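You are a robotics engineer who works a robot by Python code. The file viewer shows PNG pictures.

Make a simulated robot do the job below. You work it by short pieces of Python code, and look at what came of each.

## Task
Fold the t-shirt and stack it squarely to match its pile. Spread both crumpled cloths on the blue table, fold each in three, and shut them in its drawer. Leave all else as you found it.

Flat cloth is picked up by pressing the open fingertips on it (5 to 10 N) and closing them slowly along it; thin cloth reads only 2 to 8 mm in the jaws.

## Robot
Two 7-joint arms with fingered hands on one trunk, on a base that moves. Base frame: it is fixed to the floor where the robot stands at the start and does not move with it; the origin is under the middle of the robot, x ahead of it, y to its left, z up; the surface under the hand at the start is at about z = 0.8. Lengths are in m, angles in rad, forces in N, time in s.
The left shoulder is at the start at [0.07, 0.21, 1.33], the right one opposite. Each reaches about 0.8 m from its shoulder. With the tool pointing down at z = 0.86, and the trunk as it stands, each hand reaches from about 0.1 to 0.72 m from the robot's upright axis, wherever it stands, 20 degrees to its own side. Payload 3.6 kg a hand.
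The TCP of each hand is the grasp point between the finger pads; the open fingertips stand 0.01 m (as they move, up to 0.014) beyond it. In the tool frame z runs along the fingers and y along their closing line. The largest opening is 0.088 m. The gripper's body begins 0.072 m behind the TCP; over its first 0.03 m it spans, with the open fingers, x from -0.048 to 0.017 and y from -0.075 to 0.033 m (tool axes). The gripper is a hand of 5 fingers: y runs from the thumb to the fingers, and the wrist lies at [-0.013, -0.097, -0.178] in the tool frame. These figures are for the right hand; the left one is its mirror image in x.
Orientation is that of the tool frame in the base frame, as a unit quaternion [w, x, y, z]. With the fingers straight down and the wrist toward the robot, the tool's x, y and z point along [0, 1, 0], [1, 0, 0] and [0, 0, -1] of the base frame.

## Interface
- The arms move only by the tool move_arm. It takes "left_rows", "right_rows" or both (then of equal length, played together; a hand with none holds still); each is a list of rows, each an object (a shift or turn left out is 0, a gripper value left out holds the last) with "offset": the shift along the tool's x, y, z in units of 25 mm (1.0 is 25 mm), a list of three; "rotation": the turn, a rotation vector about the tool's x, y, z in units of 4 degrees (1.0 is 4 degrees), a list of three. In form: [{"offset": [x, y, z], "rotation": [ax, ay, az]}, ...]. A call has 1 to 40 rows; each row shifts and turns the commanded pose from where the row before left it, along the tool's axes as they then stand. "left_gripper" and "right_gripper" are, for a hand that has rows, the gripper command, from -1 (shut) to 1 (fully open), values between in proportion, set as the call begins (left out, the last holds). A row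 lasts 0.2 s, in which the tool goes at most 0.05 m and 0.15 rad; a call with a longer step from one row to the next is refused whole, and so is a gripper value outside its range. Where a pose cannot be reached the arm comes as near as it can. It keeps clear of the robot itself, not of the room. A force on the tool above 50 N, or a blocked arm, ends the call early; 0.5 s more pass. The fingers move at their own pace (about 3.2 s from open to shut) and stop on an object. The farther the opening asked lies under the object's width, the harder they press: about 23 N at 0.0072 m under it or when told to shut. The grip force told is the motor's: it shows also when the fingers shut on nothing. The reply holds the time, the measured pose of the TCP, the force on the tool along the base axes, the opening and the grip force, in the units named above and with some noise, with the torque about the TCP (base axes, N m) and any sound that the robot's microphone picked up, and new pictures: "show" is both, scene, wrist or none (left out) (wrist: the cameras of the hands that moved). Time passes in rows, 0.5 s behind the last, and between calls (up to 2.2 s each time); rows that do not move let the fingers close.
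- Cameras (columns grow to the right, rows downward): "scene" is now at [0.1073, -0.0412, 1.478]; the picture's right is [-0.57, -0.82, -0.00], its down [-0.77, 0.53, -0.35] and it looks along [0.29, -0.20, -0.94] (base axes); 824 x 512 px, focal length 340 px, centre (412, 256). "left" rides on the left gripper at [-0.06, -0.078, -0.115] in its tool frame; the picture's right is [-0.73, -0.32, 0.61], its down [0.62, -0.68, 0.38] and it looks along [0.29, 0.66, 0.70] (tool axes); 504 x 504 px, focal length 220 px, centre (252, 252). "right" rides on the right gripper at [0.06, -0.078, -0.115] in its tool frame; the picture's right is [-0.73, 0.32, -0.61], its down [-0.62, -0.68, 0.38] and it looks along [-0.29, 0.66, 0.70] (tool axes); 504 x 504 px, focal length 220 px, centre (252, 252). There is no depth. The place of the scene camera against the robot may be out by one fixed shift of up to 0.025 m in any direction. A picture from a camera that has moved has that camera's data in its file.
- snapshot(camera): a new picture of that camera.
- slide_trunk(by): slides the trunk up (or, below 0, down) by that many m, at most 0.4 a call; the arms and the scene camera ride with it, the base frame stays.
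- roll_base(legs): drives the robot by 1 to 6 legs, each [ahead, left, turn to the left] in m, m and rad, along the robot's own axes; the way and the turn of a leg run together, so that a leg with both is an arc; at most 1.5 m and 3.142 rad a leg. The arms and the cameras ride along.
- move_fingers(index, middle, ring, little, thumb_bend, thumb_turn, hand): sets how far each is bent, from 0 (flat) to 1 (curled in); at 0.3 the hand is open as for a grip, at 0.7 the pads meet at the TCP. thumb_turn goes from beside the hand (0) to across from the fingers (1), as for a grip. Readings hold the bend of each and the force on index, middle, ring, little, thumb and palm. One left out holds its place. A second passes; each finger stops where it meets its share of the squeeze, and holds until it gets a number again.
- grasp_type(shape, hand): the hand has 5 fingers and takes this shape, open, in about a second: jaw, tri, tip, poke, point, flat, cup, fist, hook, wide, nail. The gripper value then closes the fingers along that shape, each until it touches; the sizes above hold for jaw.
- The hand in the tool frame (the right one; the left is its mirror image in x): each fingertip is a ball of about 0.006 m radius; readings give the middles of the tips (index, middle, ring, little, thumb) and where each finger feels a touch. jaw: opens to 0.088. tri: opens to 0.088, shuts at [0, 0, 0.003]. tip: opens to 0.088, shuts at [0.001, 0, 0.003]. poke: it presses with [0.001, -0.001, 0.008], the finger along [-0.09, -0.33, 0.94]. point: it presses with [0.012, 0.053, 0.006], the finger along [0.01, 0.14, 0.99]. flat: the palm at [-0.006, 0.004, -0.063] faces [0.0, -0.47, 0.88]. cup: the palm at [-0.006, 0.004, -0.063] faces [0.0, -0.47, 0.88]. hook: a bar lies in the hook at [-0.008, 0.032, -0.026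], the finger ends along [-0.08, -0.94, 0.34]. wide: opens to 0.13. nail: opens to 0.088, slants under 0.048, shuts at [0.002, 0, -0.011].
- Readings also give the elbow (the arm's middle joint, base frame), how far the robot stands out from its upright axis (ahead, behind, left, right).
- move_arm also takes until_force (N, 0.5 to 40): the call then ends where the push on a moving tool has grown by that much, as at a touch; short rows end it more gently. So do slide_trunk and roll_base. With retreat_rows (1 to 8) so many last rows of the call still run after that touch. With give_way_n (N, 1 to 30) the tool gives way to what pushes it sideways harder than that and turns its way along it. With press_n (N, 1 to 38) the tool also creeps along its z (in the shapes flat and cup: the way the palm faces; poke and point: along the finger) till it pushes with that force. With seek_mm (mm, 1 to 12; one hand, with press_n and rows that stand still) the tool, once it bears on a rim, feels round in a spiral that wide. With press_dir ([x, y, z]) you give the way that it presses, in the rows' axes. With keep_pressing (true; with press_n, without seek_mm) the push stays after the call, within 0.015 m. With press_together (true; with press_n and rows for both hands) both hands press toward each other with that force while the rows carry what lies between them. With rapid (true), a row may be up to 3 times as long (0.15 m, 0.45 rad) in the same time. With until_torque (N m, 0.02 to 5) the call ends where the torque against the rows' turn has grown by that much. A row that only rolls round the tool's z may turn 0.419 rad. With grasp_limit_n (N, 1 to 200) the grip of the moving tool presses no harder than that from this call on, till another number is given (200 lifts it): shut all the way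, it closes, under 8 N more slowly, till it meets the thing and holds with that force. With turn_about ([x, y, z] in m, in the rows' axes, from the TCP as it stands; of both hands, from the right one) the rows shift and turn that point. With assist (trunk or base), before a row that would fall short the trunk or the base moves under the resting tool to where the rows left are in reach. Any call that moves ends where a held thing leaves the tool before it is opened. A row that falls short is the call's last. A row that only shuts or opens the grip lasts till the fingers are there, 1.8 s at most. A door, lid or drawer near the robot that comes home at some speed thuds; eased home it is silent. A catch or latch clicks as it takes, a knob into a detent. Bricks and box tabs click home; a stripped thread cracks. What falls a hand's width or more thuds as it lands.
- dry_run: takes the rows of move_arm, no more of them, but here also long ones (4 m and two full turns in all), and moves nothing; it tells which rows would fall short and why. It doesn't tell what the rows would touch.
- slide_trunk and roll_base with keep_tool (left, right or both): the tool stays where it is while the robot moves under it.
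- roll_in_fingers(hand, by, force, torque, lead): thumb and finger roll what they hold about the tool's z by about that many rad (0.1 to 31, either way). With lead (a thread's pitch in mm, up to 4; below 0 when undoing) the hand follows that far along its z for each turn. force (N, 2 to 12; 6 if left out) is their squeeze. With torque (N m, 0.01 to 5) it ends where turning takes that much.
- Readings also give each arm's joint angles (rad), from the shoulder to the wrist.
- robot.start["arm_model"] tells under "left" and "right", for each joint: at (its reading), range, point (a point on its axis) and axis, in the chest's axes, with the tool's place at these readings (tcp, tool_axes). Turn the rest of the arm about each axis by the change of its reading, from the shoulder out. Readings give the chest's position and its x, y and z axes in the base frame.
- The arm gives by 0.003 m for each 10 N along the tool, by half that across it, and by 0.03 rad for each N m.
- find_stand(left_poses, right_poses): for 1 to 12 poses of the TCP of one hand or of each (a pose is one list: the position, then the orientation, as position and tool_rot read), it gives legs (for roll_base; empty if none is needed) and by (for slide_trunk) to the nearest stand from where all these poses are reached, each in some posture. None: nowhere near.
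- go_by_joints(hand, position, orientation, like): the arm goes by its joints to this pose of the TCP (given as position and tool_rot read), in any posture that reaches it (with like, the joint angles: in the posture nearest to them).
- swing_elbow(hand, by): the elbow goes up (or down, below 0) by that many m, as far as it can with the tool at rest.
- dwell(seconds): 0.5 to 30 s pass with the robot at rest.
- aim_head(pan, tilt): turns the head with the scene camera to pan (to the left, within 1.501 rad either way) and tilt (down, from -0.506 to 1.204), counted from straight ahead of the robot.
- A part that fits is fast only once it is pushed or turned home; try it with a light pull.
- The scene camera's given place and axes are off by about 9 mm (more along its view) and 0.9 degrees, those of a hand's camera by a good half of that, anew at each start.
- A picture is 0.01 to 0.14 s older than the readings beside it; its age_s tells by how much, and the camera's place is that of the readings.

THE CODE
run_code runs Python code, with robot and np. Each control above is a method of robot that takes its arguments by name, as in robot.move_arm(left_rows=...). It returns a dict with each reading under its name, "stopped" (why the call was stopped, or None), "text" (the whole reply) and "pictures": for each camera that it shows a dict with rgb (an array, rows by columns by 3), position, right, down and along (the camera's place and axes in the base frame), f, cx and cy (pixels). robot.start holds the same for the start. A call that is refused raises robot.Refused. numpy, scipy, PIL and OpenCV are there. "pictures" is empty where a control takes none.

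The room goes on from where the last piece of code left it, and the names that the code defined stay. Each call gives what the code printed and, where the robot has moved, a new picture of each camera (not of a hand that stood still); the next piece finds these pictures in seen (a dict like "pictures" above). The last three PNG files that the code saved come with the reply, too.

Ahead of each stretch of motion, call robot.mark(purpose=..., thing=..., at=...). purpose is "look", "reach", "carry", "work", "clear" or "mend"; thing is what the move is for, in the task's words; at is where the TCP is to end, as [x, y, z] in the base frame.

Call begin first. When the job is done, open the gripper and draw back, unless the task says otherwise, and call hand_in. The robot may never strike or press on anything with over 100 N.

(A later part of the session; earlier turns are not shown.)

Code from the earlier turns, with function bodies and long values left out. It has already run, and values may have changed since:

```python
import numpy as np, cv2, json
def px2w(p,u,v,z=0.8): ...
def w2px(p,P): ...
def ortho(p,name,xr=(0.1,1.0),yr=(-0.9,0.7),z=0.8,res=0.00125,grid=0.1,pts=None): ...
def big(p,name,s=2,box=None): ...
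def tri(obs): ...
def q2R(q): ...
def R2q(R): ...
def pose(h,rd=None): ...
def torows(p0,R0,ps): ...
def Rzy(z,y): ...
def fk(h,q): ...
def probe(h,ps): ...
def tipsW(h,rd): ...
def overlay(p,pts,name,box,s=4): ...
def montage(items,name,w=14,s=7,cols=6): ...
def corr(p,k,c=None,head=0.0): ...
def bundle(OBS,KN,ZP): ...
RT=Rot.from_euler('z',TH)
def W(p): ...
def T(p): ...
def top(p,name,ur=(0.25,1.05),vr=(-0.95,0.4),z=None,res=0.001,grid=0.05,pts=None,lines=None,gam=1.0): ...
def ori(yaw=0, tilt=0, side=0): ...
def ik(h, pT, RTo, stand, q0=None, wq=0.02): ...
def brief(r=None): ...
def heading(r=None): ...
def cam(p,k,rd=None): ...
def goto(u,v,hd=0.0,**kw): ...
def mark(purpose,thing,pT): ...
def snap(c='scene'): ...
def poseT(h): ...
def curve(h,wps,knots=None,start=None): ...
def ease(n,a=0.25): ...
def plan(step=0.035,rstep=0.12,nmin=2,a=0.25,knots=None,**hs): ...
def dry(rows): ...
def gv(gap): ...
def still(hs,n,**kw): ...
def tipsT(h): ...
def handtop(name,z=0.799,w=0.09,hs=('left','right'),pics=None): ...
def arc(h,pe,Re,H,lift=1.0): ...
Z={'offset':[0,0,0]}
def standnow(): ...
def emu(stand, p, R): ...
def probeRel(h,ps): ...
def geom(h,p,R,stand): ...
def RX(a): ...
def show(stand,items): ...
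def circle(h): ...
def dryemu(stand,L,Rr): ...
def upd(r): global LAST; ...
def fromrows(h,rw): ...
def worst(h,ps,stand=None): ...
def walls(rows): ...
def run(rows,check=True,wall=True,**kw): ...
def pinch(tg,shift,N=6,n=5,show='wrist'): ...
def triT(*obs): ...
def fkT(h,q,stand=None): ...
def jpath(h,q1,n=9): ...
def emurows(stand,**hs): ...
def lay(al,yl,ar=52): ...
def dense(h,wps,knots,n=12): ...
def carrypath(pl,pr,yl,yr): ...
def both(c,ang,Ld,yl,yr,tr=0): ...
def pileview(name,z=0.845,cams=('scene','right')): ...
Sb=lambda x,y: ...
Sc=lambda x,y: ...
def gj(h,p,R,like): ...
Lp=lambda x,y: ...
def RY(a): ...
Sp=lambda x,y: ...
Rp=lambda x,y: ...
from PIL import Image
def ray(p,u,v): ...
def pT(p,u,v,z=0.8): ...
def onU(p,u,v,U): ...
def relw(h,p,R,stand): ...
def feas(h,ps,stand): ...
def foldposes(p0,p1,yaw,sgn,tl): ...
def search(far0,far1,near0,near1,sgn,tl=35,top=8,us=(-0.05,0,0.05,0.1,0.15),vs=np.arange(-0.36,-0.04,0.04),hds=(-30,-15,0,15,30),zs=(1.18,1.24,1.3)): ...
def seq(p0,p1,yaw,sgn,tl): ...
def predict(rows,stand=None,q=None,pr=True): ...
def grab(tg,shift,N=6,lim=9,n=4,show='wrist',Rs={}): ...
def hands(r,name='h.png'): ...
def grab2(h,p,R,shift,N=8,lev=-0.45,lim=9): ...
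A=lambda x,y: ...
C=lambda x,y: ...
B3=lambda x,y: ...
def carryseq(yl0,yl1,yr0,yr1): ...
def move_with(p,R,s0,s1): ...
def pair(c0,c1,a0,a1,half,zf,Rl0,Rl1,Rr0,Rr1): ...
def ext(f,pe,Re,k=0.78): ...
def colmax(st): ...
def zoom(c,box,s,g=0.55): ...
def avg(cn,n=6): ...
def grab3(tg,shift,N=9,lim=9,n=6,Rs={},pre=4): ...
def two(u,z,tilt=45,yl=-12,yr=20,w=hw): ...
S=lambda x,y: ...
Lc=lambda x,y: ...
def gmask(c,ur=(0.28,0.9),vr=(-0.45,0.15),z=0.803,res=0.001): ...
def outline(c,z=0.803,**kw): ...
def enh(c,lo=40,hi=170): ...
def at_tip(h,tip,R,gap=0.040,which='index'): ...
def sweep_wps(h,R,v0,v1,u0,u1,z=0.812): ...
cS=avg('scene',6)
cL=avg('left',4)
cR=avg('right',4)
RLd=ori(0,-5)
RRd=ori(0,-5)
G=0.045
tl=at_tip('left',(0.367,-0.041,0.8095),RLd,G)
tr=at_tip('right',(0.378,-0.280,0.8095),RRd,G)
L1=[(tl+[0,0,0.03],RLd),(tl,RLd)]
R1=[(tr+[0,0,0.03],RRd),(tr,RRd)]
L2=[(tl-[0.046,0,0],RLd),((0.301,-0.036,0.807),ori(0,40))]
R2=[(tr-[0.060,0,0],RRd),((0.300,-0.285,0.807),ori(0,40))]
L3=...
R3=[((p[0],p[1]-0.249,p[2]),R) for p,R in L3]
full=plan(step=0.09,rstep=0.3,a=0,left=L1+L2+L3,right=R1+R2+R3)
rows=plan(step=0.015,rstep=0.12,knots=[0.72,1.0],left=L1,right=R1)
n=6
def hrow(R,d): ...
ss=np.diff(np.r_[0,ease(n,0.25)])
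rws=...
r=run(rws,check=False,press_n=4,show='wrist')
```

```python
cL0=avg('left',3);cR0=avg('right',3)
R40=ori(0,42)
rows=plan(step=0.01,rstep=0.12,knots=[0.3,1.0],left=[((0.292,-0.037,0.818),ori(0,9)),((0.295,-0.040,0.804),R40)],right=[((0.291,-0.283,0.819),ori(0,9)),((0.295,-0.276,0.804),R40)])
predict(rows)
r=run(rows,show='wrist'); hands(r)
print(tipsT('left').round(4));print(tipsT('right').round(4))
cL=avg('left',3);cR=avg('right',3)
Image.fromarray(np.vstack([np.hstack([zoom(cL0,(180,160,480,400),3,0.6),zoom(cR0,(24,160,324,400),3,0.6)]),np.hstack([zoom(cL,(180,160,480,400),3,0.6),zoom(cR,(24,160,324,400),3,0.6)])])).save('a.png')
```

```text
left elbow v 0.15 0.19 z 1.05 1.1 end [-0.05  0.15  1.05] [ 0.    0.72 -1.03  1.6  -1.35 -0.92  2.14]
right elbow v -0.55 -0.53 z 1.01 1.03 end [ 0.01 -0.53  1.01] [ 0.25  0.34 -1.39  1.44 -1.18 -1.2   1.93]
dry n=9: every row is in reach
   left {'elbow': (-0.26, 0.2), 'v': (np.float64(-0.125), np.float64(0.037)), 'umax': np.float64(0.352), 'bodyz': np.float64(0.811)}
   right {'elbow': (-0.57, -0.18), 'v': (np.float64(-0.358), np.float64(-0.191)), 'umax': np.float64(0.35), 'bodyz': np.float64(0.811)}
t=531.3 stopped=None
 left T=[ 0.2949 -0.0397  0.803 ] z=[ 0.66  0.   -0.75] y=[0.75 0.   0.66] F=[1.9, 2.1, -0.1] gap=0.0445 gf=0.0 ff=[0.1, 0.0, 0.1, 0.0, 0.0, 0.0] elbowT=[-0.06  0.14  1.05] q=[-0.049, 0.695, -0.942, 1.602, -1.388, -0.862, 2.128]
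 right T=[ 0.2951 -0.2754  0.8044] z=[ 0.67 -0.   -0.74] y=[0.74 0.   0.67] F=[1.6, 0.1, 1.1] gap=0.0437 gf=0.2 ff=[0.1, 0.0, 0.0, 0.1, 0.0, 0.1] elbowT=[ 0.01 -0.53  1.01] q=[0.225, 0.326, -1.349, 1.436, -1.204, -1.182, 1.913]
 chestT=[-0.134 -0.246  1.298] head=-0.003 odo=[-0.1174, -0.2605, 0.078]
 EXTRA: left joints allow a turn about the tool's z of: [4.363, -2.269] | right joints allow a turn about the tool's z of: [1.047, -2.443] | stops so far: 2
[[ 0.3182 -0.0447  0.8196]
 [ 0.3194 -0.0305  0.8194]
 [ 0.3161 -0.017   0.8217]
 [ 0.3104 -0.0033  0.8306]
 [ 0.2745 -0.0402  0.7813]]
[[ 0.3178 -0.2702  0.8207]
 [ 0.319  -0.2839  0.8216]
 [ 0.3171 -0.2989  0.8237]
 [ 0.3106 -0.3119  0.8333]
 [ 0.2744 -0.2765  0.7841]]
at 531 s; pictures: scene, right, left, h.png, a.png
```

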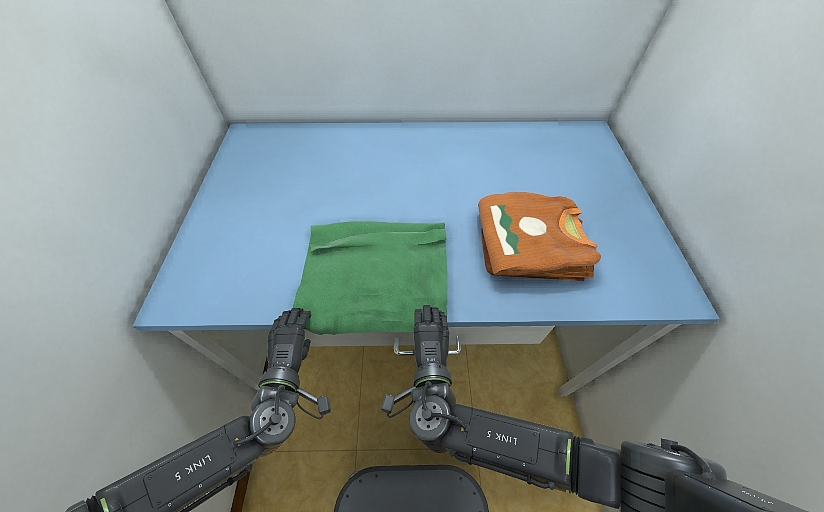

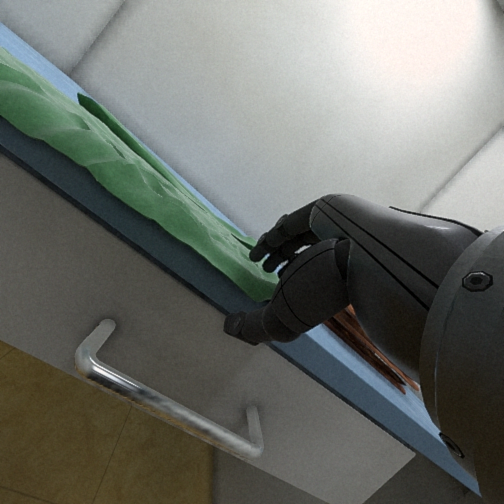

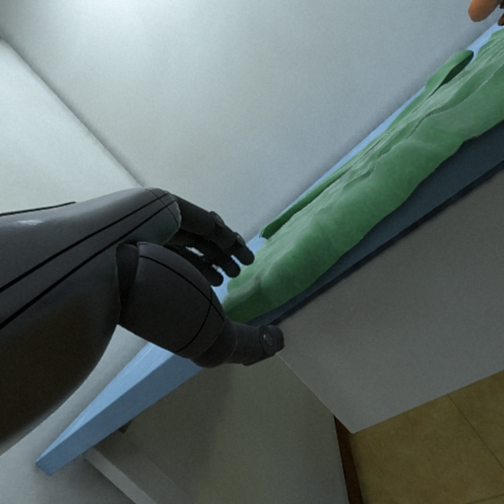

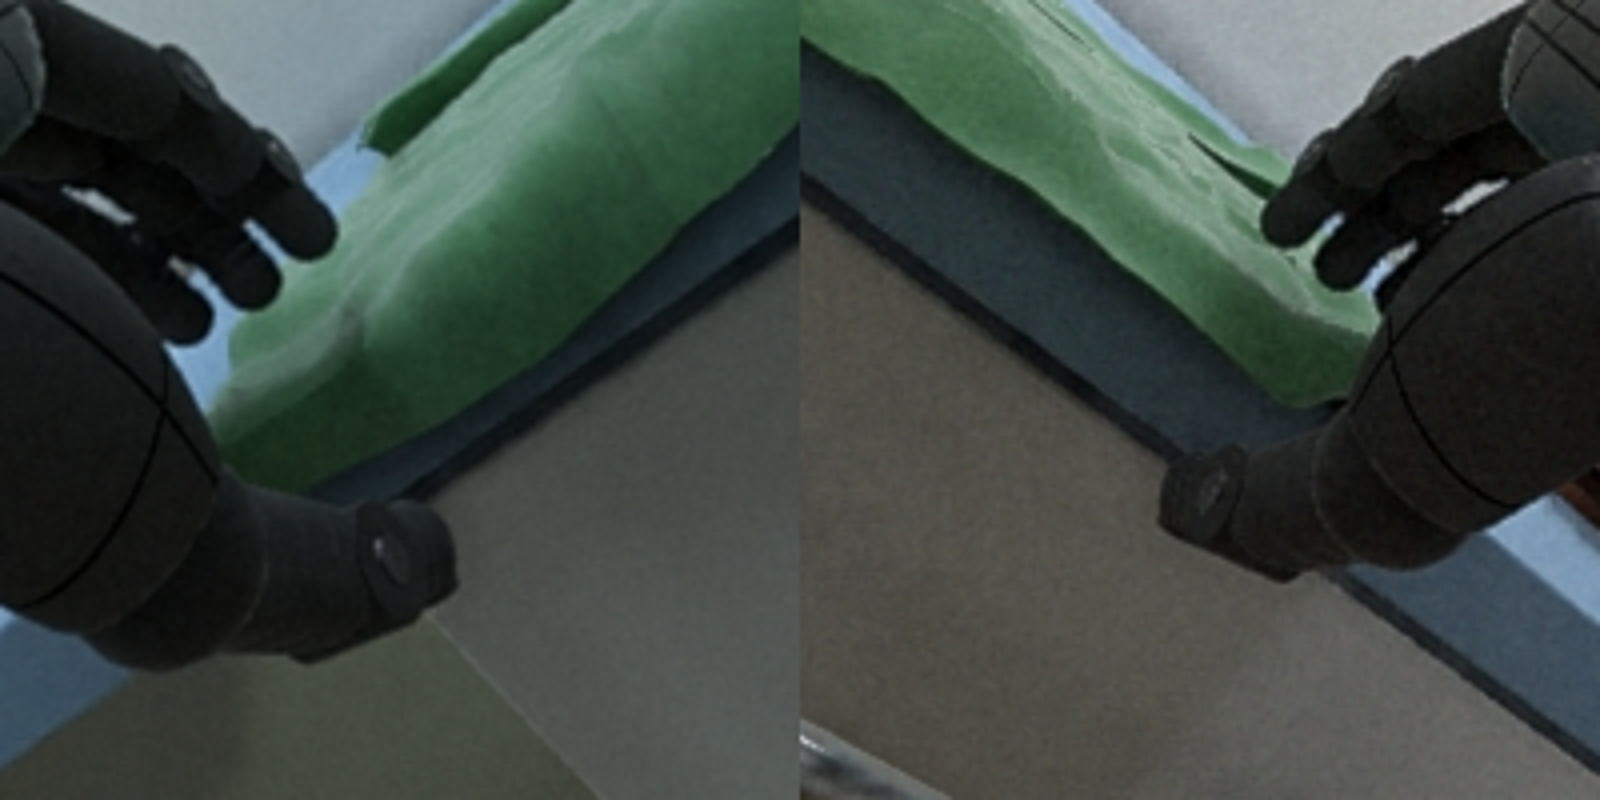

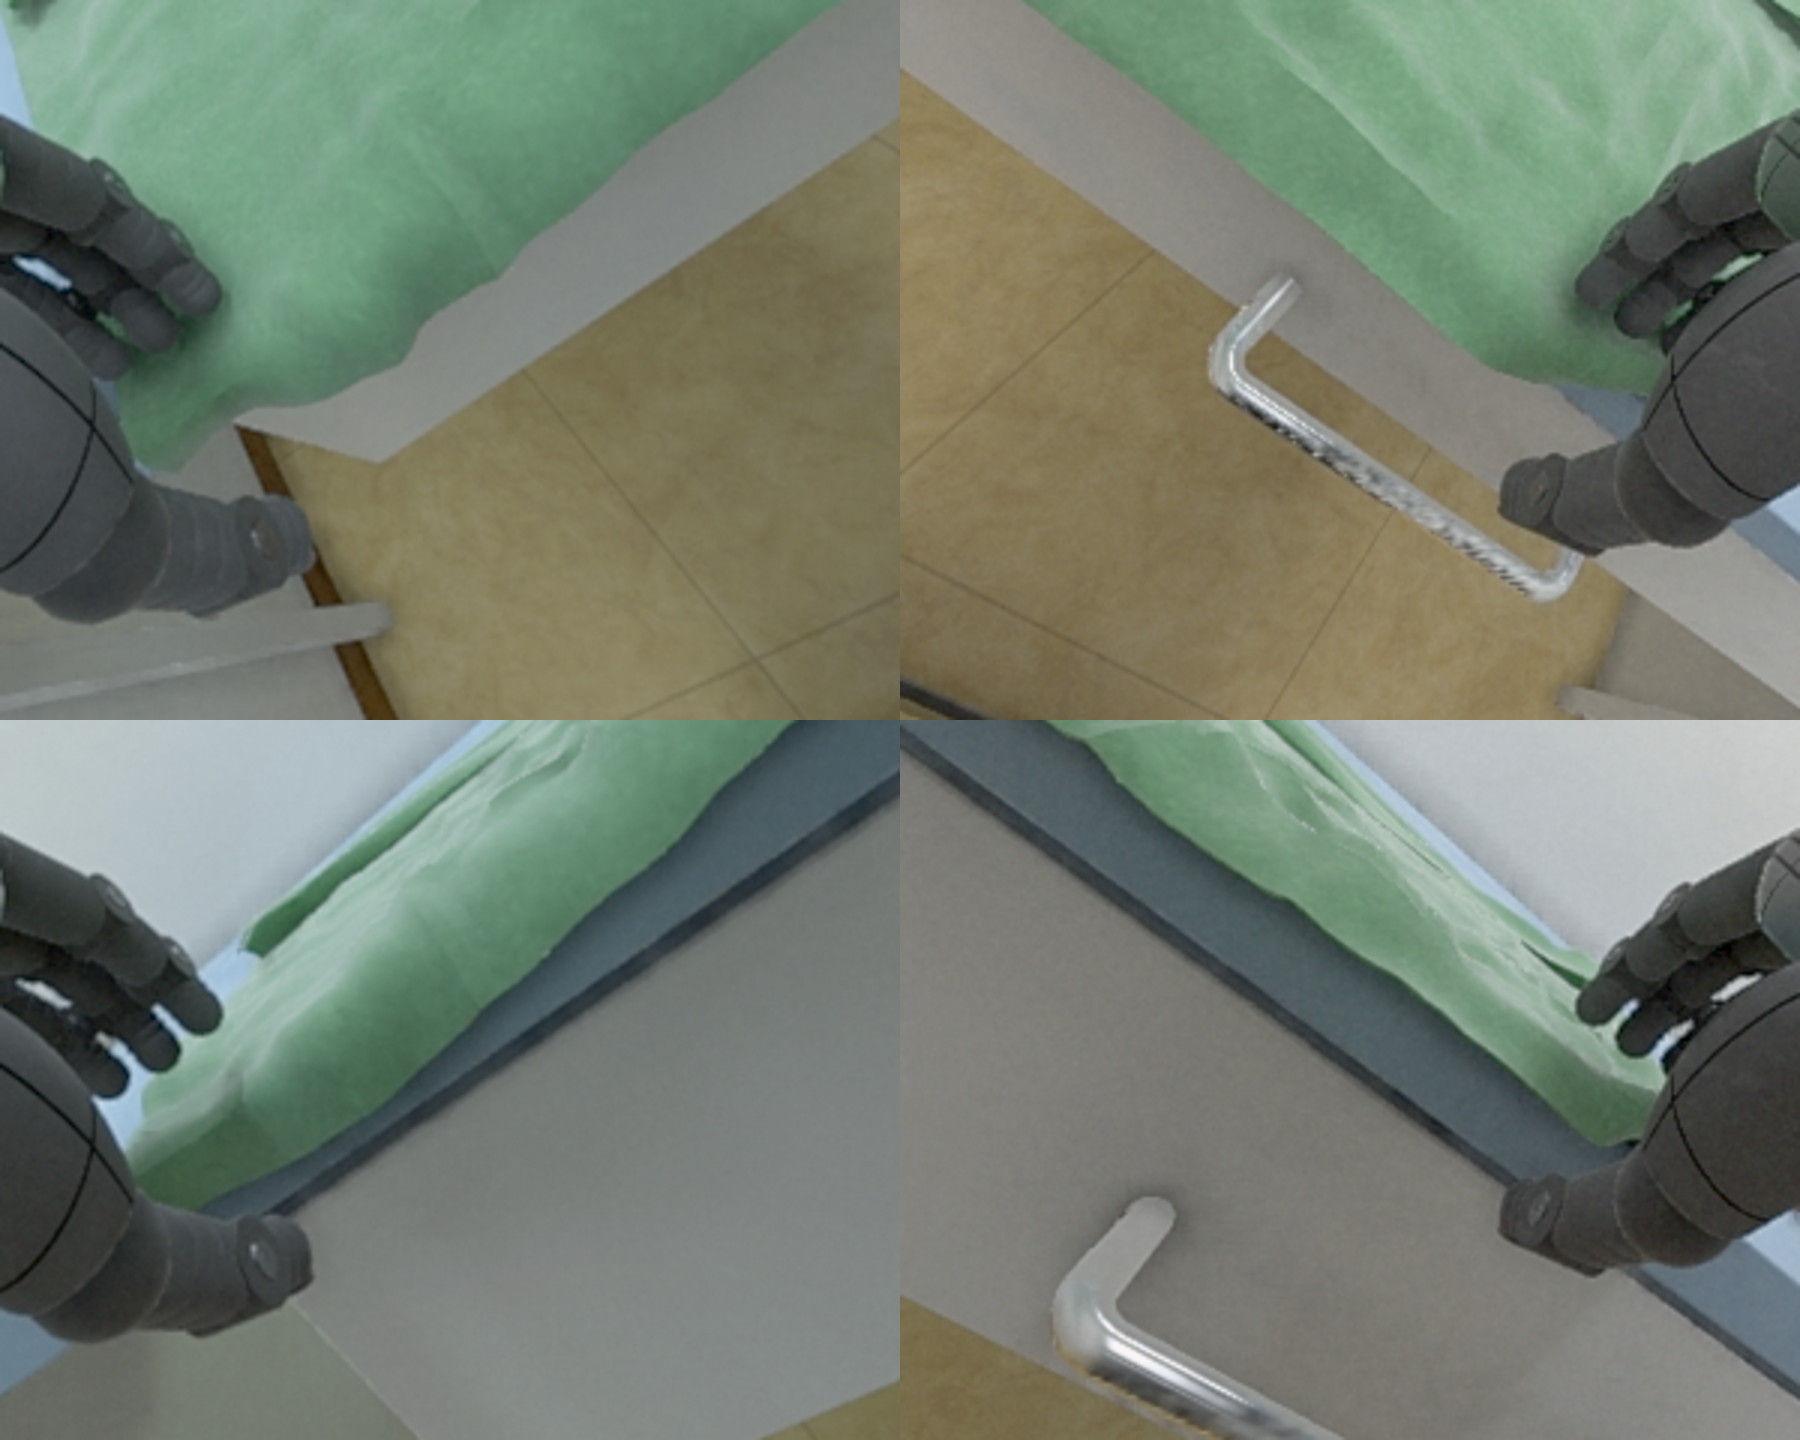

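```python
def gm(c):
    im=cv2.GaussianBlur(c['rgb'],(3,3),0).astype(float); s=im.sum(-1)+1
    return ((im[...,1]-im[...,2])/s>0.04)&((im[...,1]-im[...,0])/s>0.06)
def hull_section(cs,v,ur=(0.27,0.33),zr=(0.765,0.825),res=0.0002):
    us=np.arange(ur[0],ur[1],res);zs=np.arange(zr[1],zr[0],-res);U,Zg=np.meshgrid(us,zs)
    P=np.stack([U,np.full_like(U,v),Zg],-1)@RT.as_matrix().T; out=np.zeros(U.shape+(3,),np.uint8)
    for k,c in enumerate(cs):
        uv,zc=w2px(c,P);m=gm(c).astype(np.uint8)*255
        out[...,k]=cv2.remap(m,(uv[...,0]-0.5).astype(np.float32),(uv[...,1]-0.5).astype(np.float32),cv2.INTER_LINEAR)
    for u in np.arange(0.28,0.33,0.01): cv2.line(out,(int((u-ur[0])/res),0),(int((u-ur[0])/res),299),(90,90,255),1); cv2.putText(out,'%.2f'%u,(int((u-ur[0])/res),295),0,0.35,(255,255,255),1)
    for z in np.arange(0.77,0.825,0.01): cv2.line(out,(0,int((zr[1]-z)/res)),(299,int((zr[1]-z)/res)),(90,90,255),1); cv2.putText(out,'%.2f'%z,(0,int((zr[1]-z)/res)),0,0.35,(255,255,255),1)
    cv2.putText(out,'v=%.3f'%v,(100,15),0,0.5,(0,0,255),2)
    return out[:299,:299]
A=np.hstack([hull_section([cL0,cL],v) for v in (-0.015,-0.03,-0.04,-0.05,-0.065)])
B=np.hstack([hull_section([cR0,cR],v) for v in (-0.25,-0.265,-0.275,-0.285,-0.30)])
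Image.fromarray(np.vstack([A,B])).save('a.png')
```

```text
at 531 s; pictures: a.png
```

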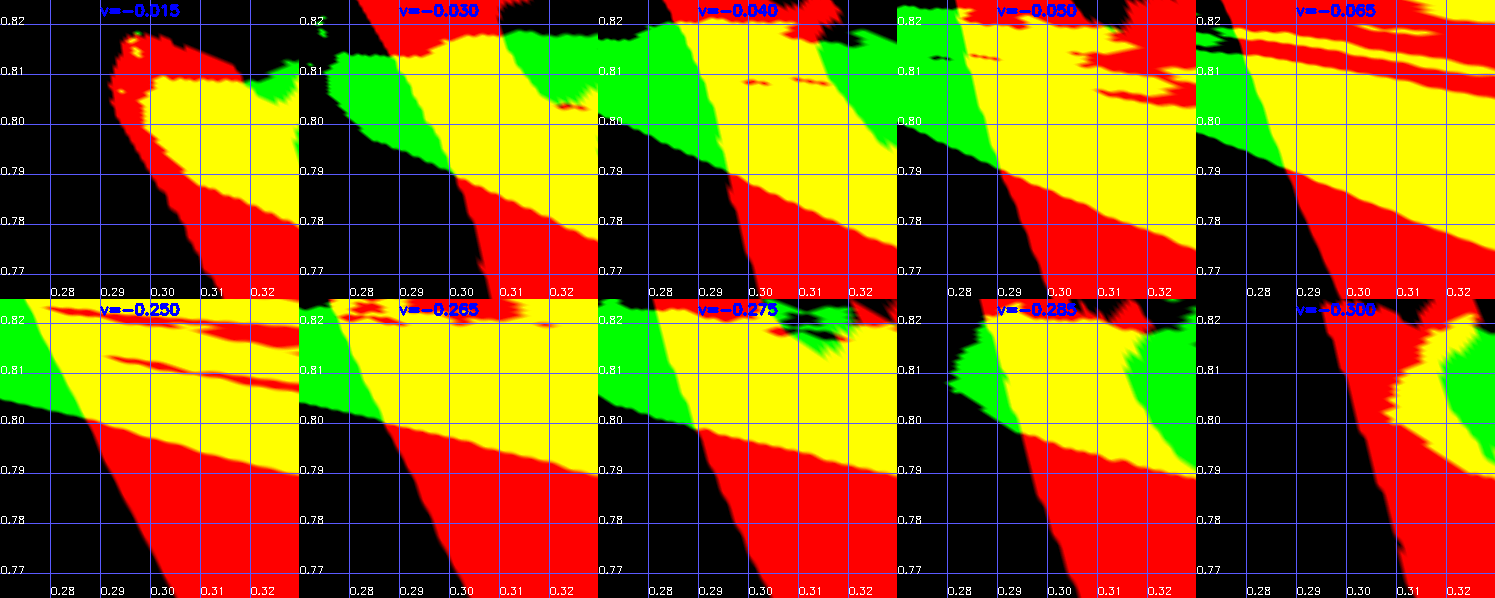

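```python
def thumb_pose(h,tip):
    p,R=poseT(h); return np.array(tip)-(tipsT(h)[4]-p)
Lw=[(thumb_pose('left',q),None) for q in [(0.288,-0.045,0.779),(0.2985,-0.046,0.781),(0.2985,-0.045,0.790),(0.2965,-0.043,0.802)]]
Rw=[(thumb_pose('right',q),None) for q in [(0.288,-0.279,0.785),(0.2985,-0.280,0.788),(0.2985,-0.280,0.795),(0.2965,-0.281,0.803)]]
rows=plan(step=0.006,knots=[0.28,0.55,0.76,1.0],left=Lw,right=Rw)
r=run(rows,show='wrist'); hands(r)
print(tipsT('left').round(4));print(tipsT('right').round(4))
```

```text
dry n=11: every row is in reach
   left {'elbow': (-0.23, 0.17), 'v': (np.float64(-0.131), np.float64(0.032)), 'umax': np.float64(0.364), 'bodyz': np.float64(0.809)}
   right {'elbow': (-0.54, -0.2), 'v': (np.float64(-0.353), np.float64(-0.191)), 'umax': np.float64(0.364), 'bodyz': np.float64(0.811)}
t=534.0 stopped=None
 left T=[ 0.3163 -0.043   0.8242] z=[ 0.66  0.   -0.75] y=[0.75 0.   0.66] F=[1.7, 1.4, -1.0] gap=0.0445 gf=0.0 ff=[0.1, 0.1, 0.0, 0.0, 0.1, 0.1] elbowT=[-0.05  0.14  1.05] q=[-0.023, 0.7, -0.906, 1.66, -1.297, -0.827, 2.026]
 right T=[ 0.3178 -0.2805  0.8224] z=[ 0.67 -0.   -0.74] y=[0.74 0.   0.67] F=[1.6, 0.3, 0.4] gap=0.0443 gf=0.0 ff=[0.0, 0.0, 0.0, 0.0, 0.0, 0.0] elbowT=[ 0.02 -0.54  1.01] q=[0.255, 0.349, -1.309, 1.485, -1.154, -1.147, 1.855]
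 chestT=[-0.134 -0.246  1.298] head=-0.003 odo=[-0.1174, -0.2605, 0.078]
 EXTRA: left joints allow a turn about the tool's z of: [2.094, -2.094] | right joints allow a turn about the tool's z of: [1.047, -2.269] | stops so far: 2
[[ 0.3396 -0.048   0.8408]
 [ 0.3408 -0.0338  0.8406]
 [ 0.3375 -0.0203  0.8429]
 [ 0.3318 -0.0066  0.8518]
 [ 0.2959 -0.0434  0.8025]]
[[ 0.3405 -0.2752  0.8387]
 [ 0.3417 -0.2889  0.8396]
 [ 0.3398 -0.3039  0.8417]
 [ 0.3332 -0.3169  0.8513]
 [ 0.297  -0.2815  0.8021]]
at 534 s; pictures: scene, right, left, h.png
```

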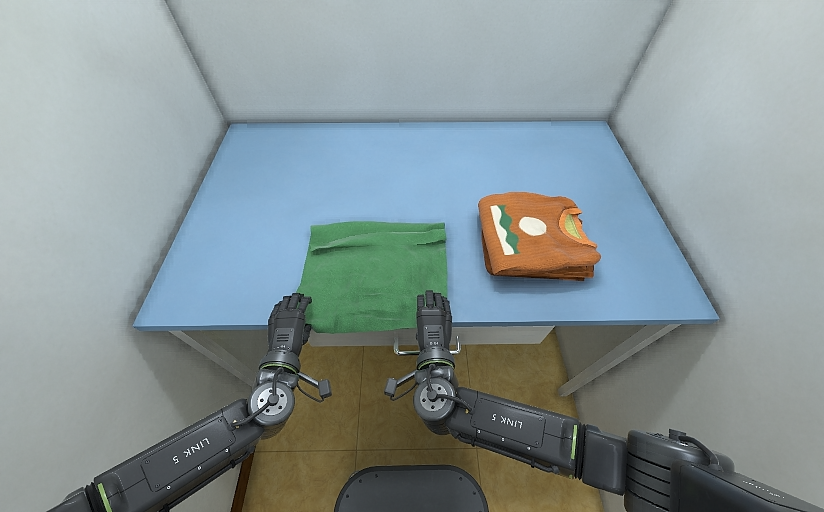

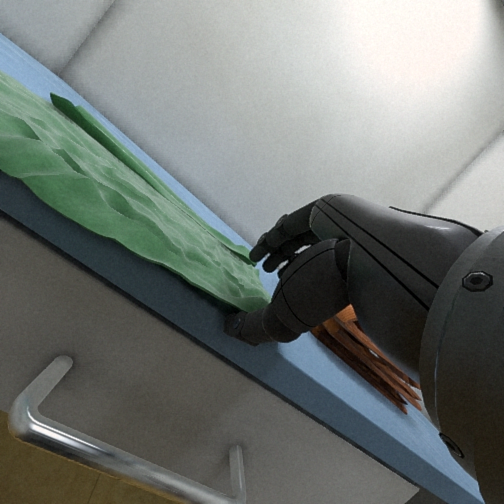

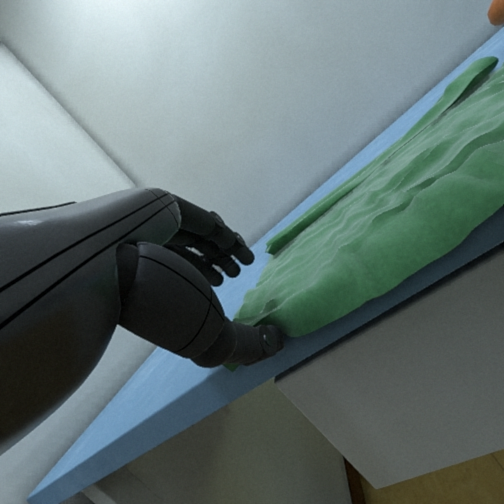

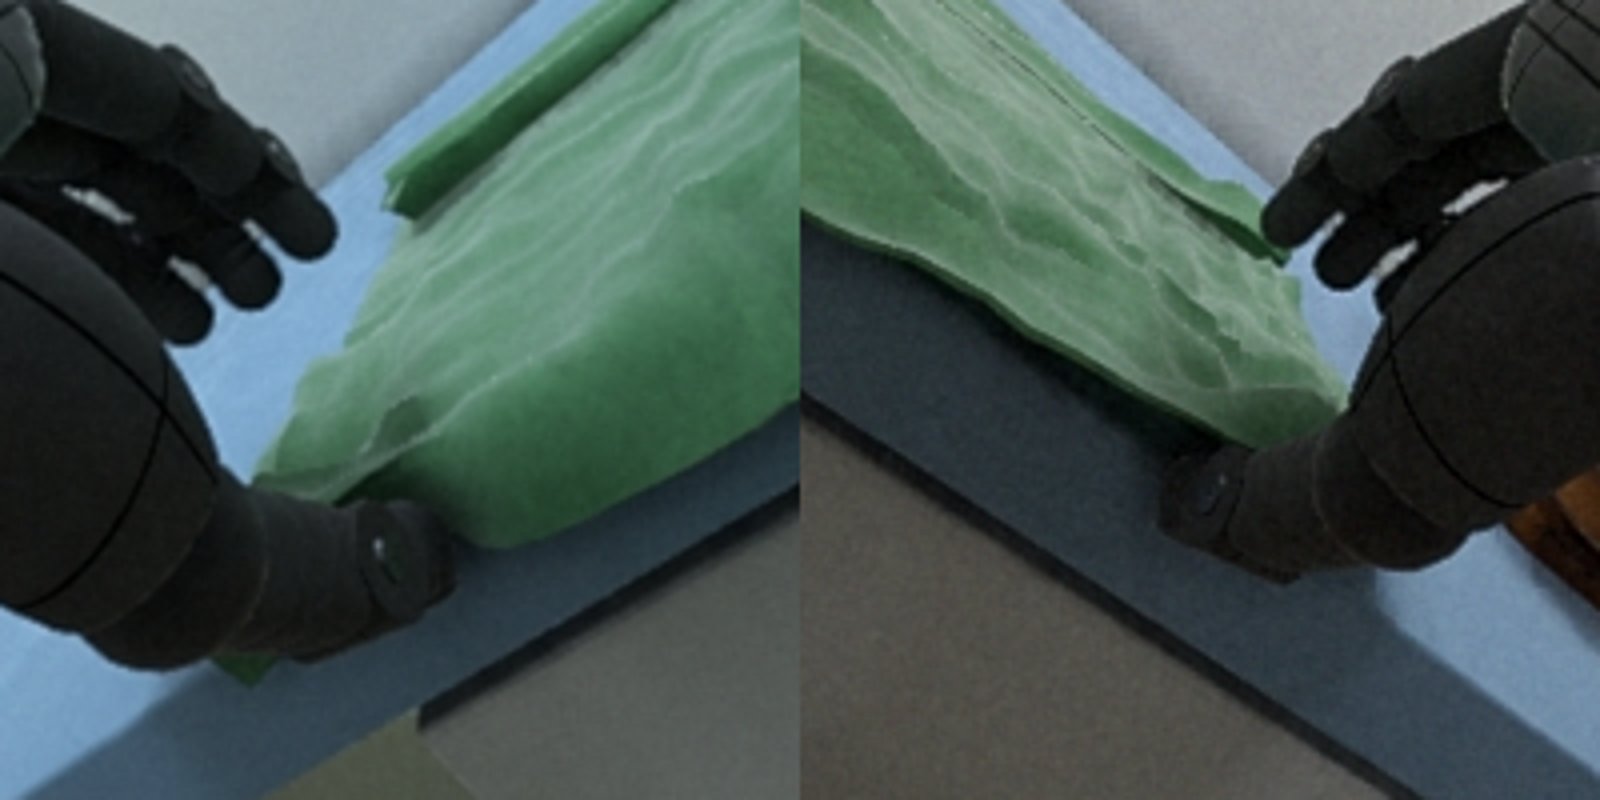

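```python
Lw=[(thumb_pose('left',q),None) for q in [(0.291,-0.050,0.786),(0.293,-0.058,0.779),(0.299,-0.063,0.781),(0.2965,-0.061,0.790),(0.291,-0.056,0.799),(0.294,-0.043,0.804)]]
rows=plan(step=0.007,left=Lw)
r=run(rows,show='wrist'); hands(r)
print(tipsT('left').round(4))
```

```text
dry n=15: every row is in reach
   left {'elbow': (-0.24, 0.17), 'v': (np.float64(-0.148), np.float64(0.03)), 'umax': np.float64(0.364), 'bodyz': np.float64(0.81)}
t=537.4 stopped=None
 left T=[ 0.3144 -0.0424  0.8256] z=[ 0.66  0.   -0.75] y=[0.75 0.   0.66] F=[1.4, 1.6, -1.0] gap=0.0445 gf=0.1 ff=[0.1, 0.1, 0.0, 0.1, 0.0, 0.0] elbowT=[-0.05  0.14  1.05] q=[-0.023, 0.709, -0.915, 1.669, -1.293, -0.836, 2.026]
 right T=[ 0.3175 -0.2803  0.8232] z=[ 0.67 -0.   -0.74] y=[0.74 0.   0.67] F=[1.6, -0.1, 0.5] gap=0.0443 gf=0.1 ff=[0.0, 0.0, 0.1, 0.0, 0.0, 0.0] elbowT=[ 0.02 -0.54  1.01] q=[0.255, 0.349, -1.309, 1.489, -1.154, -1.147, 1.854]
 chestT=[-0.134 -0.246  1.298] head=-0.003 odo=[-0.1174, -0.2605, 0.078]
 EXTRA: left joints allow a turn about the tool's z of: [2.094, -2.094] | stops so far: 2
[[ 0.3376 -0.0474  0.8422]
 [ 0.3388 -0.0332  0.842 ]
 [ 0.3355 -0.0197  0.8443]
 [ 0.3299 -0.006   0.8532]
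 [ 0.294  -0.0429  0.8039]]
at 537 s; pictures: scene, h.png
```

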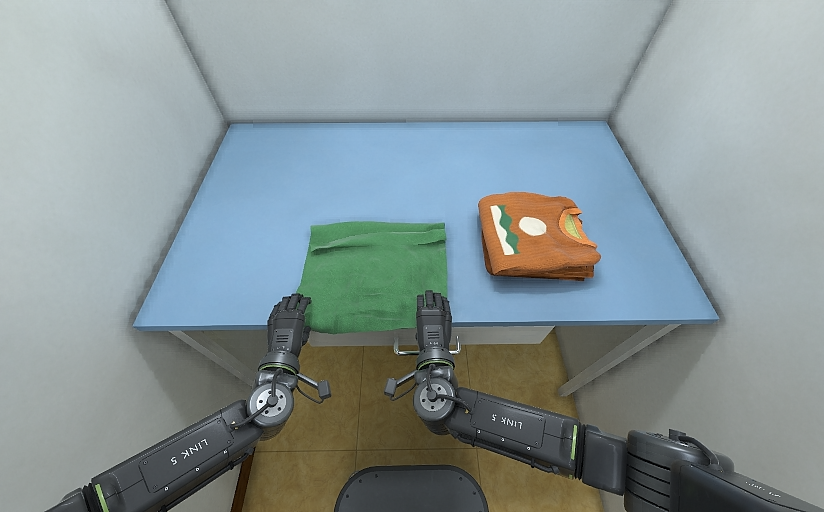

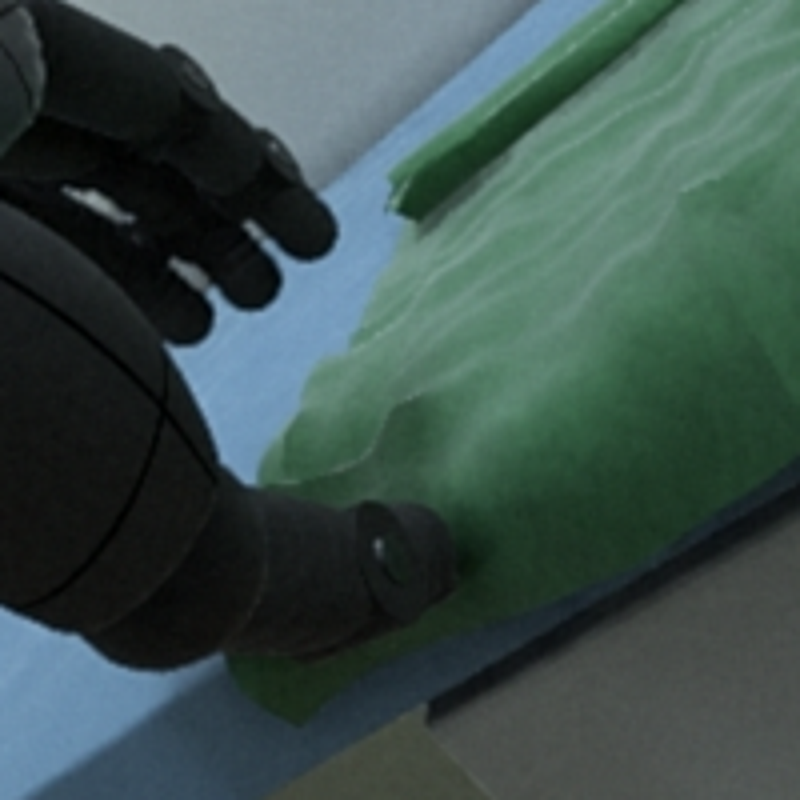

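```python
def idx_pose(h,tip):
    p,R=poseT(h); return np.array(tip)-(tipsT(h)[0]-p)
mark('reach','green cloth, near edge',(0.301,-0.040,0.809))
Lw=[(idx_pose('left',q),None) for q in [(0.326,-0.046,0.834),(0.322,-0.045,0.818),(0.322,-0.045,0.8085)]]
r=run(plan(step=0.009,left=Lw))
_,Rl=poseT('left')
dn=[float(x) for x in Rl.inv().apply([0,0,-1])]
r=run({'left_rows':[Z]*2+[hrow(Rl,np.array([0.004,0,0]))]*3+[Z]},check=False,press_n=4,press_dir=dn,show='wrist'); hands(r)
print(tipsT('left').round(4))
```

```text
dry n=6: every row is in reach
   left {'elbow': (-0.23, 0.17), 'v': (np.float64(-0.128), np.float64(0.032)), 'umax': np.float64(0.356), 'bodyz': np.float64(0.801)}
t=539.1 stopped=None
 left T=[ 0.2989 -0.0395  0.7923] z=[ 0.66  0.   -0.75] y=[0.75 0.   0.66] F=[1.6, 1.7, -0.4] gap=0.0445 gf=0.1 ff=[0.0, 0.0, 0.0, 0.1, 0.0, 0.1] elbowT=[-0.06  0.13  1.04] q=[-0.035, 0.667, -0.944, 1.543, -1.421, -0.852, 2.166]
 right T=[ 0.3176 -0.2806  0.8232] z=[ 0.67 -0.   -0.74] y=[0.74 0.   0.67] F=[1.4, -0.1, 0.5] gap=0.0443 gf=0.1 ff=[0.1, 0.0, 0.0, 0.1, 0.0, 0.0] elbowT=[ 0.02 -0.54  1.01] q=[0.255, 0.349, -1.309, 1.489, -1.152, -1.147, 1.854]
 chestT=[-0.134 -0.246  1.298] head=-0.003 odo=[-0.1174, -0.2605, 0.078]
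 EXTRA: left joints allow a turn about the tool's z of: [4.363, -2.443] | stops so far: 2
   left {'elbow': (-0.22, 0.15), 'v': (np.float64(-0.125), np.float64(0.033)), 'umax': np.float64(0.356), 'bodyz': np.float64(0.801)}
t=540.6 stopped=None
 left T=[ 0.3107 -0.0407  0.7892] z=[ 0.67  0.   -0.74] y=[0.74 0.   0.67] F=[-0.5, 1.2, 4.3] gap=0.0464 gf=0.1 ff=[0.0, 0.0, 0.0, 0.1, 0.1, 0.0] elbowT=[-0.05  0.13  1.04] q=[-0.005, 0.642, -0.946, 1.494, -1.436, -0.836, 2.189]
 right T=[ 0.3173 -0.2807  0.8233] z=[ 0.67 -0.   -0.74] y=[0.74 0.   0.67] F=[1.7, 0.1, 0.4] gap=0.0443 gf=0.1 ff=[0.0, 0.0, 0.0, 0.0, 0.0, 0.1] elbowT=[ 0.02 -0.54  1.01] q=[0.255, 0.349, -1.309, 1.489, -1.152, -1.147, 1.854]
 chestT=[-0.135 -0.247  1.298] head=-0.003 odo=[-0.1174, -0.2605, 0.078]
 EXTRA: left joints allow a turn about the tool's z of: [4.538, -2.443] | stops so far: 2
[[ 0.3359 -0.0458  0.8072]
 [ 0.3355 -0.0314  0.8065]
 [ 0.3318 -0.0181  0.8081]
 [ 0.3261 -0.0044  0.8169]
 [ 0.2905 -0.0411  0.7673]]
at 541 s; pictures: scene, left, h.png
```

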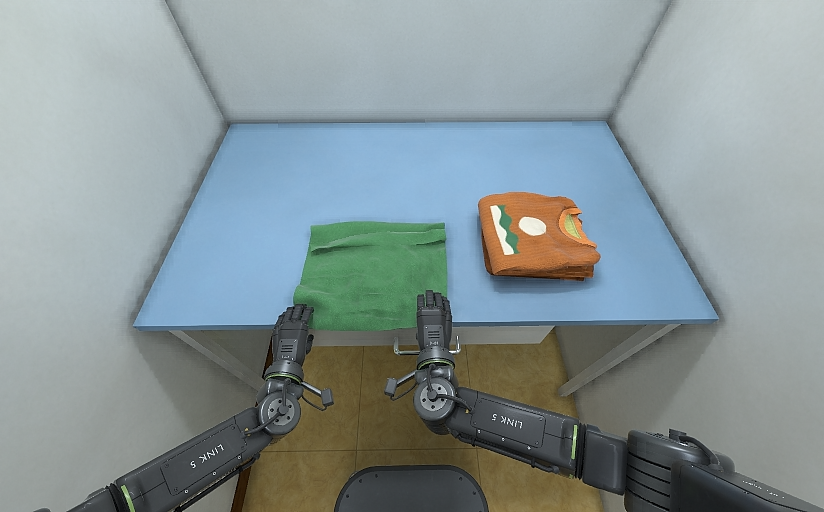

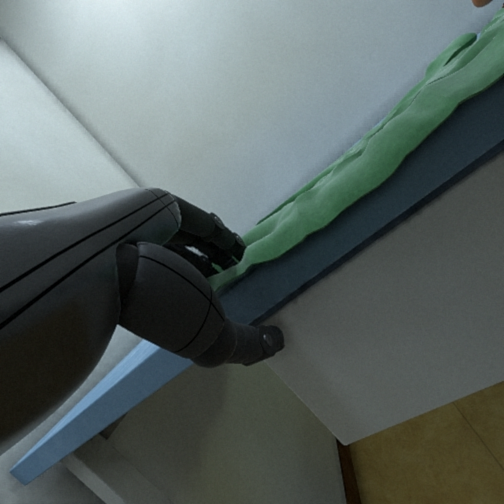

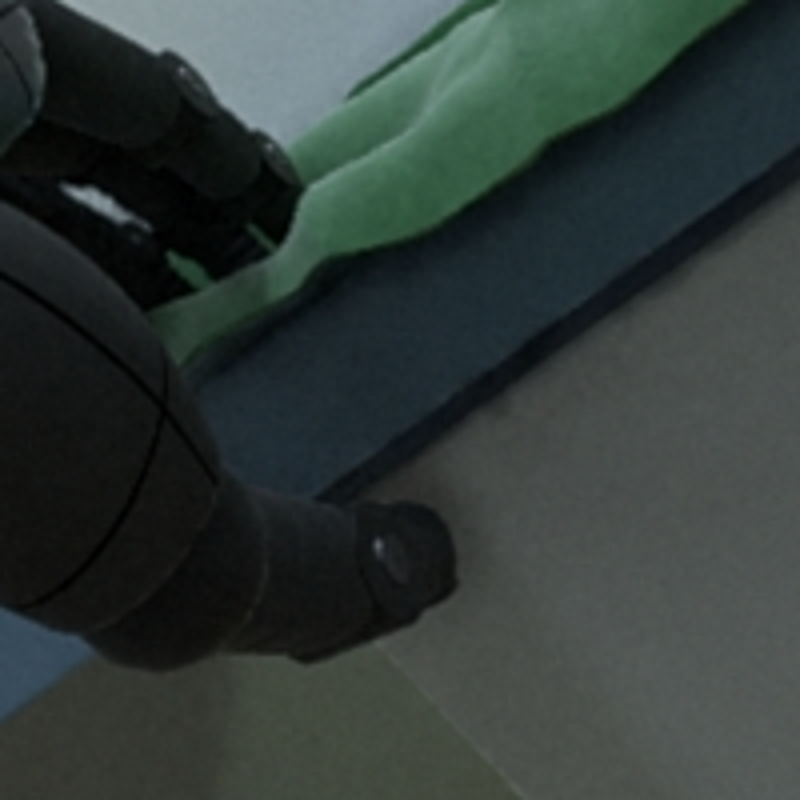

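```python
cS=avg('scene',8);cL=avg('left',4)
top(cS,'b.png',ur=(0.26,0.40),vr=(-0.36,0.04),z=0.801,res=0.0003,grid=0.02,gam=0.8)
A=np.hstack([hull_section([cS,cL],v) for v in (-0.045,-0.055,-0.065,-0.08,-0.1)])
Image.fromarray(A).save('a.png'); print(T(cL['position']))
```

```text
[ 0.19385354 -0.09495573  0.82014248]
at 541 s; pictures: b.png, a.png
```

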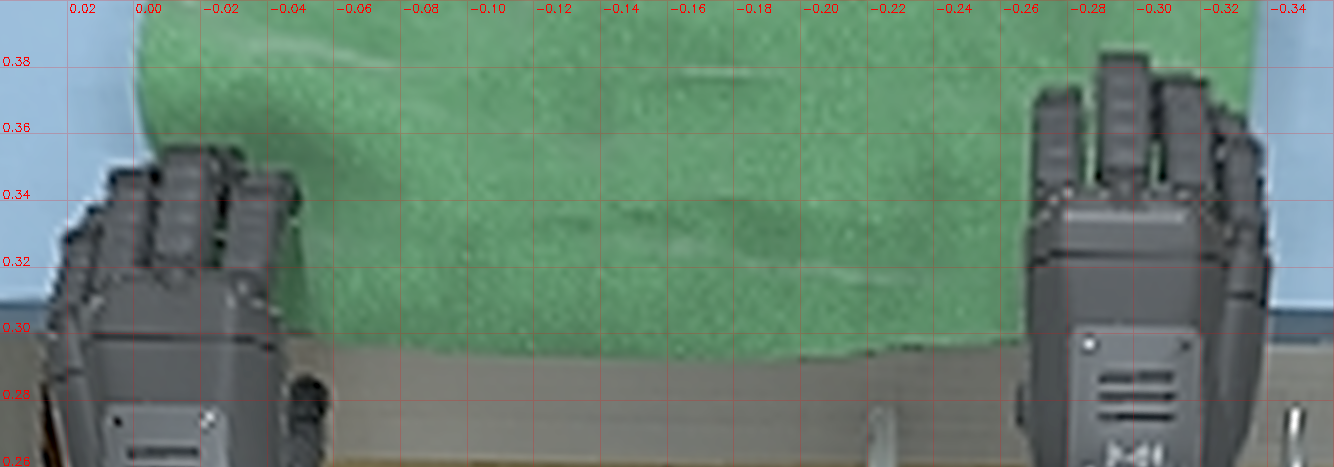

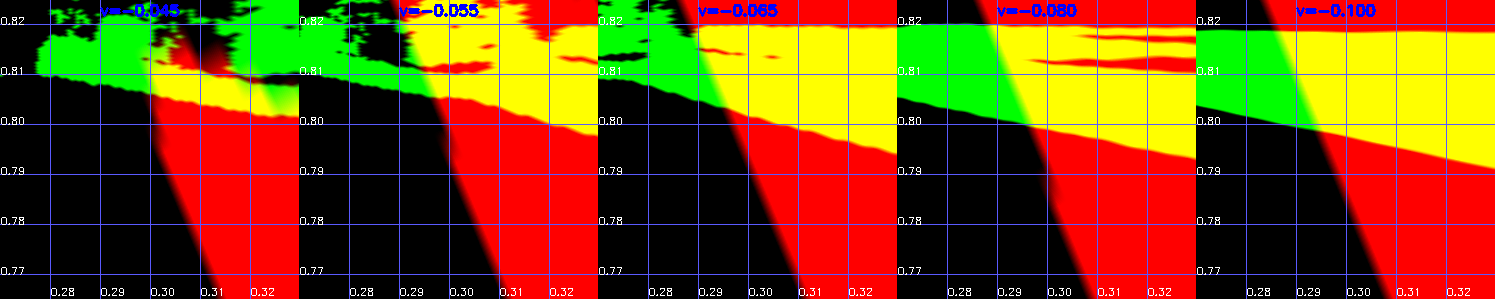

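```python
Lw=[(thumb_pose('left',q),None) for q in [(0.2865,-0.0415,0.7678),(0.290,-0.042,0.777),(0.2985,-0.043,0.789),(0.2985,-0.043,0.8035)]]
rows=plan(step=0.007,knots=[0.14,0.38,0.68,1.0],left=Lw)
r=run(rows,show='wrist'); hands(r)
print(tipsT('left').round(4))
```

```text
dry n=10: every row is in reach
   left {'elbow': (-0.23, 0.17), 'v': (np.float64(-0.128), np.float64(0.032)), 'umax': np.float64(0.363), 'bodyz': np.float64(0.796)}
t=543.1 stopped=None
 left T=[ 0.3192 -0.0413  0.8241] z=[ 0.67  0.   -0.75] y=[0.75 0.   0.67] F=[1.2, 2.3, -0.9] gap=0.0446 gf=0.1 ff=[0.1, 0.0, 0.0, 0.0, 0.1, 0.0] elbowT=[-0.05  0.14  1.05] q=[-0.021, 0.696, -0.897, 1.649, -1.306, -0.817, 2.035]
 right T=[ 0.3176 -0.2806  0.8232] z=[ 0.67 -0.   -0.74] y=[0.74 0.   0.67] F=[1.4, 0.1, 0.6] gap=0.0443 gf=0.1 ff=[0.0, 0.0, 0.1, 0.1, 0.1, 0.0] elbowT=[ 0.02 -0.54  1.01] q=[0.255, 0.349, -1.309, 1.491, -1.154, -1.147, 1.854]
 chestT=[-0.134 -0.246  1.298] head=-0.003 odo=[-0.1174, -0.2605, 0.078]
 EXTRA: left joints allow a turn about the tool's z of: [4.363, -2.094] | stops so far: 2
[[ 0.3422 -0.0462  0.8401]
 [ 0.3418 -0.0314  0.8413]
 [ 0.3403 -0.0186  0.8429]
 [ 0.3346 -0.005   0.8517]
 [ 0.2988 -0.0417  0.8023]]
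at 543 s; pictures: scene, left, h.png
```

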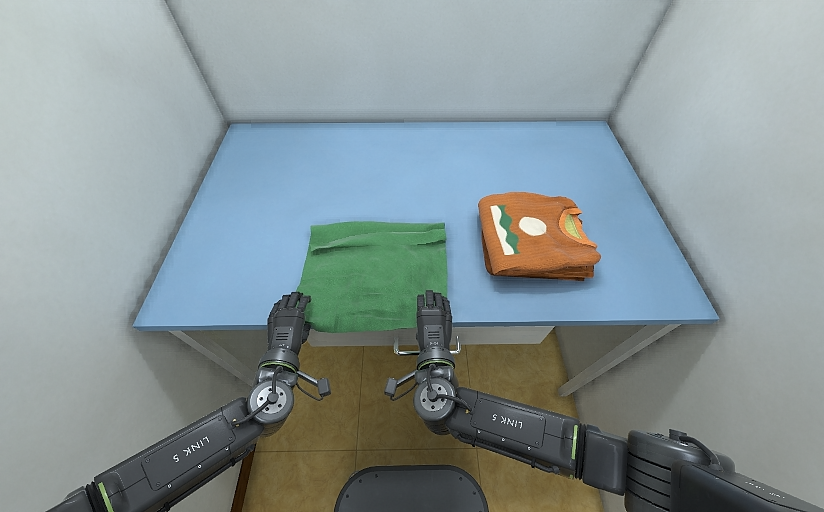

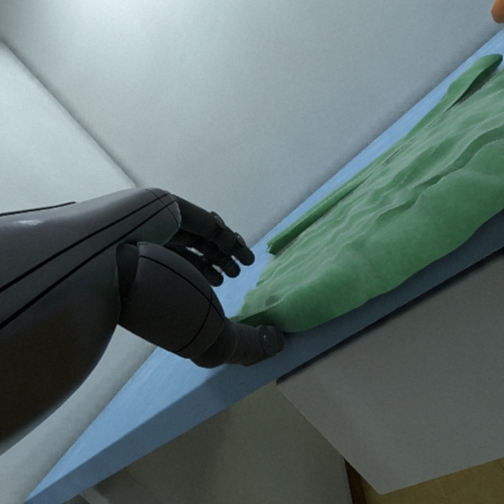

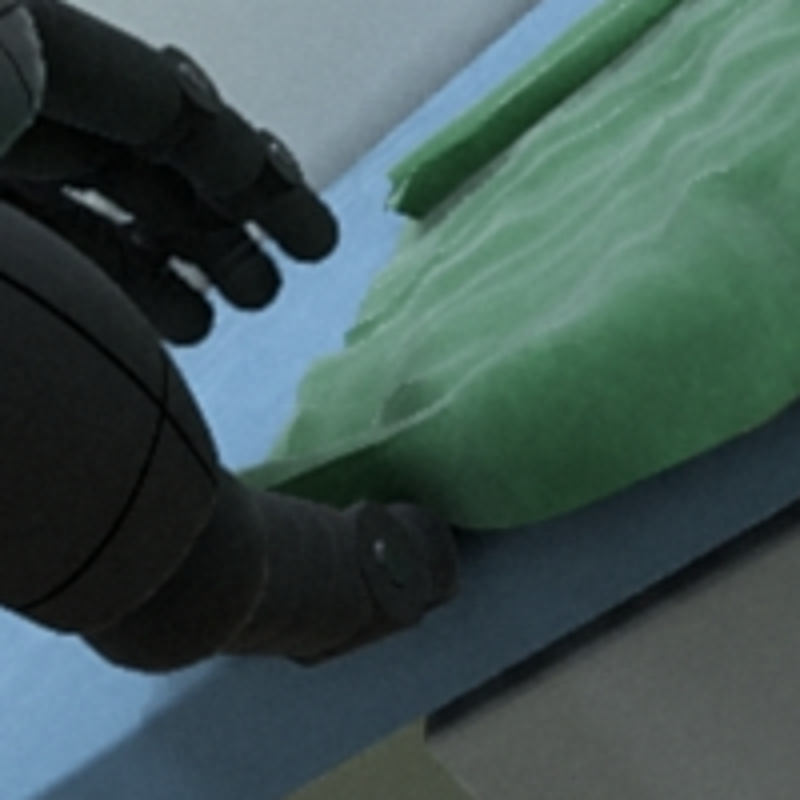

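```python
n=7
r=run({'left_rows':[{'offset':[0,-0.019/n/0.025,0]}]*n+[Z]*3,'right_rows':[{'offset':[0,-0.0165/n/0.025,0]}]*n+[Z]*3},check=False,wall=False,grasp_limit_n=10,left_gripper=-1,right_gripper=-1,show='wrist'); hands(r)
print(tipsT('left').round(4));print(tipsT('right').round(4))
```

```text
left {'elbow': (-0.23, 0.17), 'v': (np.float64(-0.127), np.float64(0.031)), 'umax': np.float64(0.362), 'bodyz': np.float64(0.819)}
   right {'elbow': (-0.54, -0.2), 'v': (np.float64(-0.354), np.float64(-0.196)), 'umax': np.float64(0.36), 'bodyz': np.float64(0.819)}
t=545.7 stopped=None
 left T=[ 0.3049 -0.042   0.8119] z=[ 0.67  0.   -0.75] y=[0.75 0.   0.67] F=[0.9, 0.9, 1.1] gap=0.0000 gf=9.7 ff=[0.0, 0.0, 0.0, 0.0, 0.9, 0.1] elbowT=[-0.06  0.14  1.05] q=[-0.045, 0.688, -0.911, 1.623, -1.363, -0.836, 2.086]
 right T=[ 0.3048 -0.2807  0.8123] z=[ 0.67 -0.   -0.74] y=[0.74 0.   0.67] F=[1.3, -0.2, 2.2] gap=0.0000 gf=10.1 ff=[0.0, 0.0, 0.0, 0.0, 1.3, 0.0] elbowT=[ 0.01 -0.54  1.01] q=[0.246, 0.347, -1.342, 1.464, -1.173, -1.171, 1.892]
 chestT=[-0.135 -0.247  1.298] head=-0.003 odo=[-0.1175, -0.2605, 0.078]
 EXTRA: left joints allow a turn about the tool's z of: [4.363, -2.269] | right joints allow a turn about the tool's z of: [1.222, -2.443] | stops so far: 2
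[[ 0.3102 -0.0479  0.8118]
 [ 0.3117 -0.0331  0.8104]
 [ 0.3049 -0.0189  0.8102]
 [ 0.2991 -0.0063  0.8188]
 [ 0.3024 -0.0427  0.8035]]
[[ 0.3069 -0.2719  0.8101]
 [ 0.3069 -0.2899  0.8093]
 [ 0.304  -0.3039  0.812 ]
 [ 0.299  -0.317   0.8211]
 [ 0.3004 -0.2799  0.8048]]
at 546 s; pictures: scene, right, left, h.png
```

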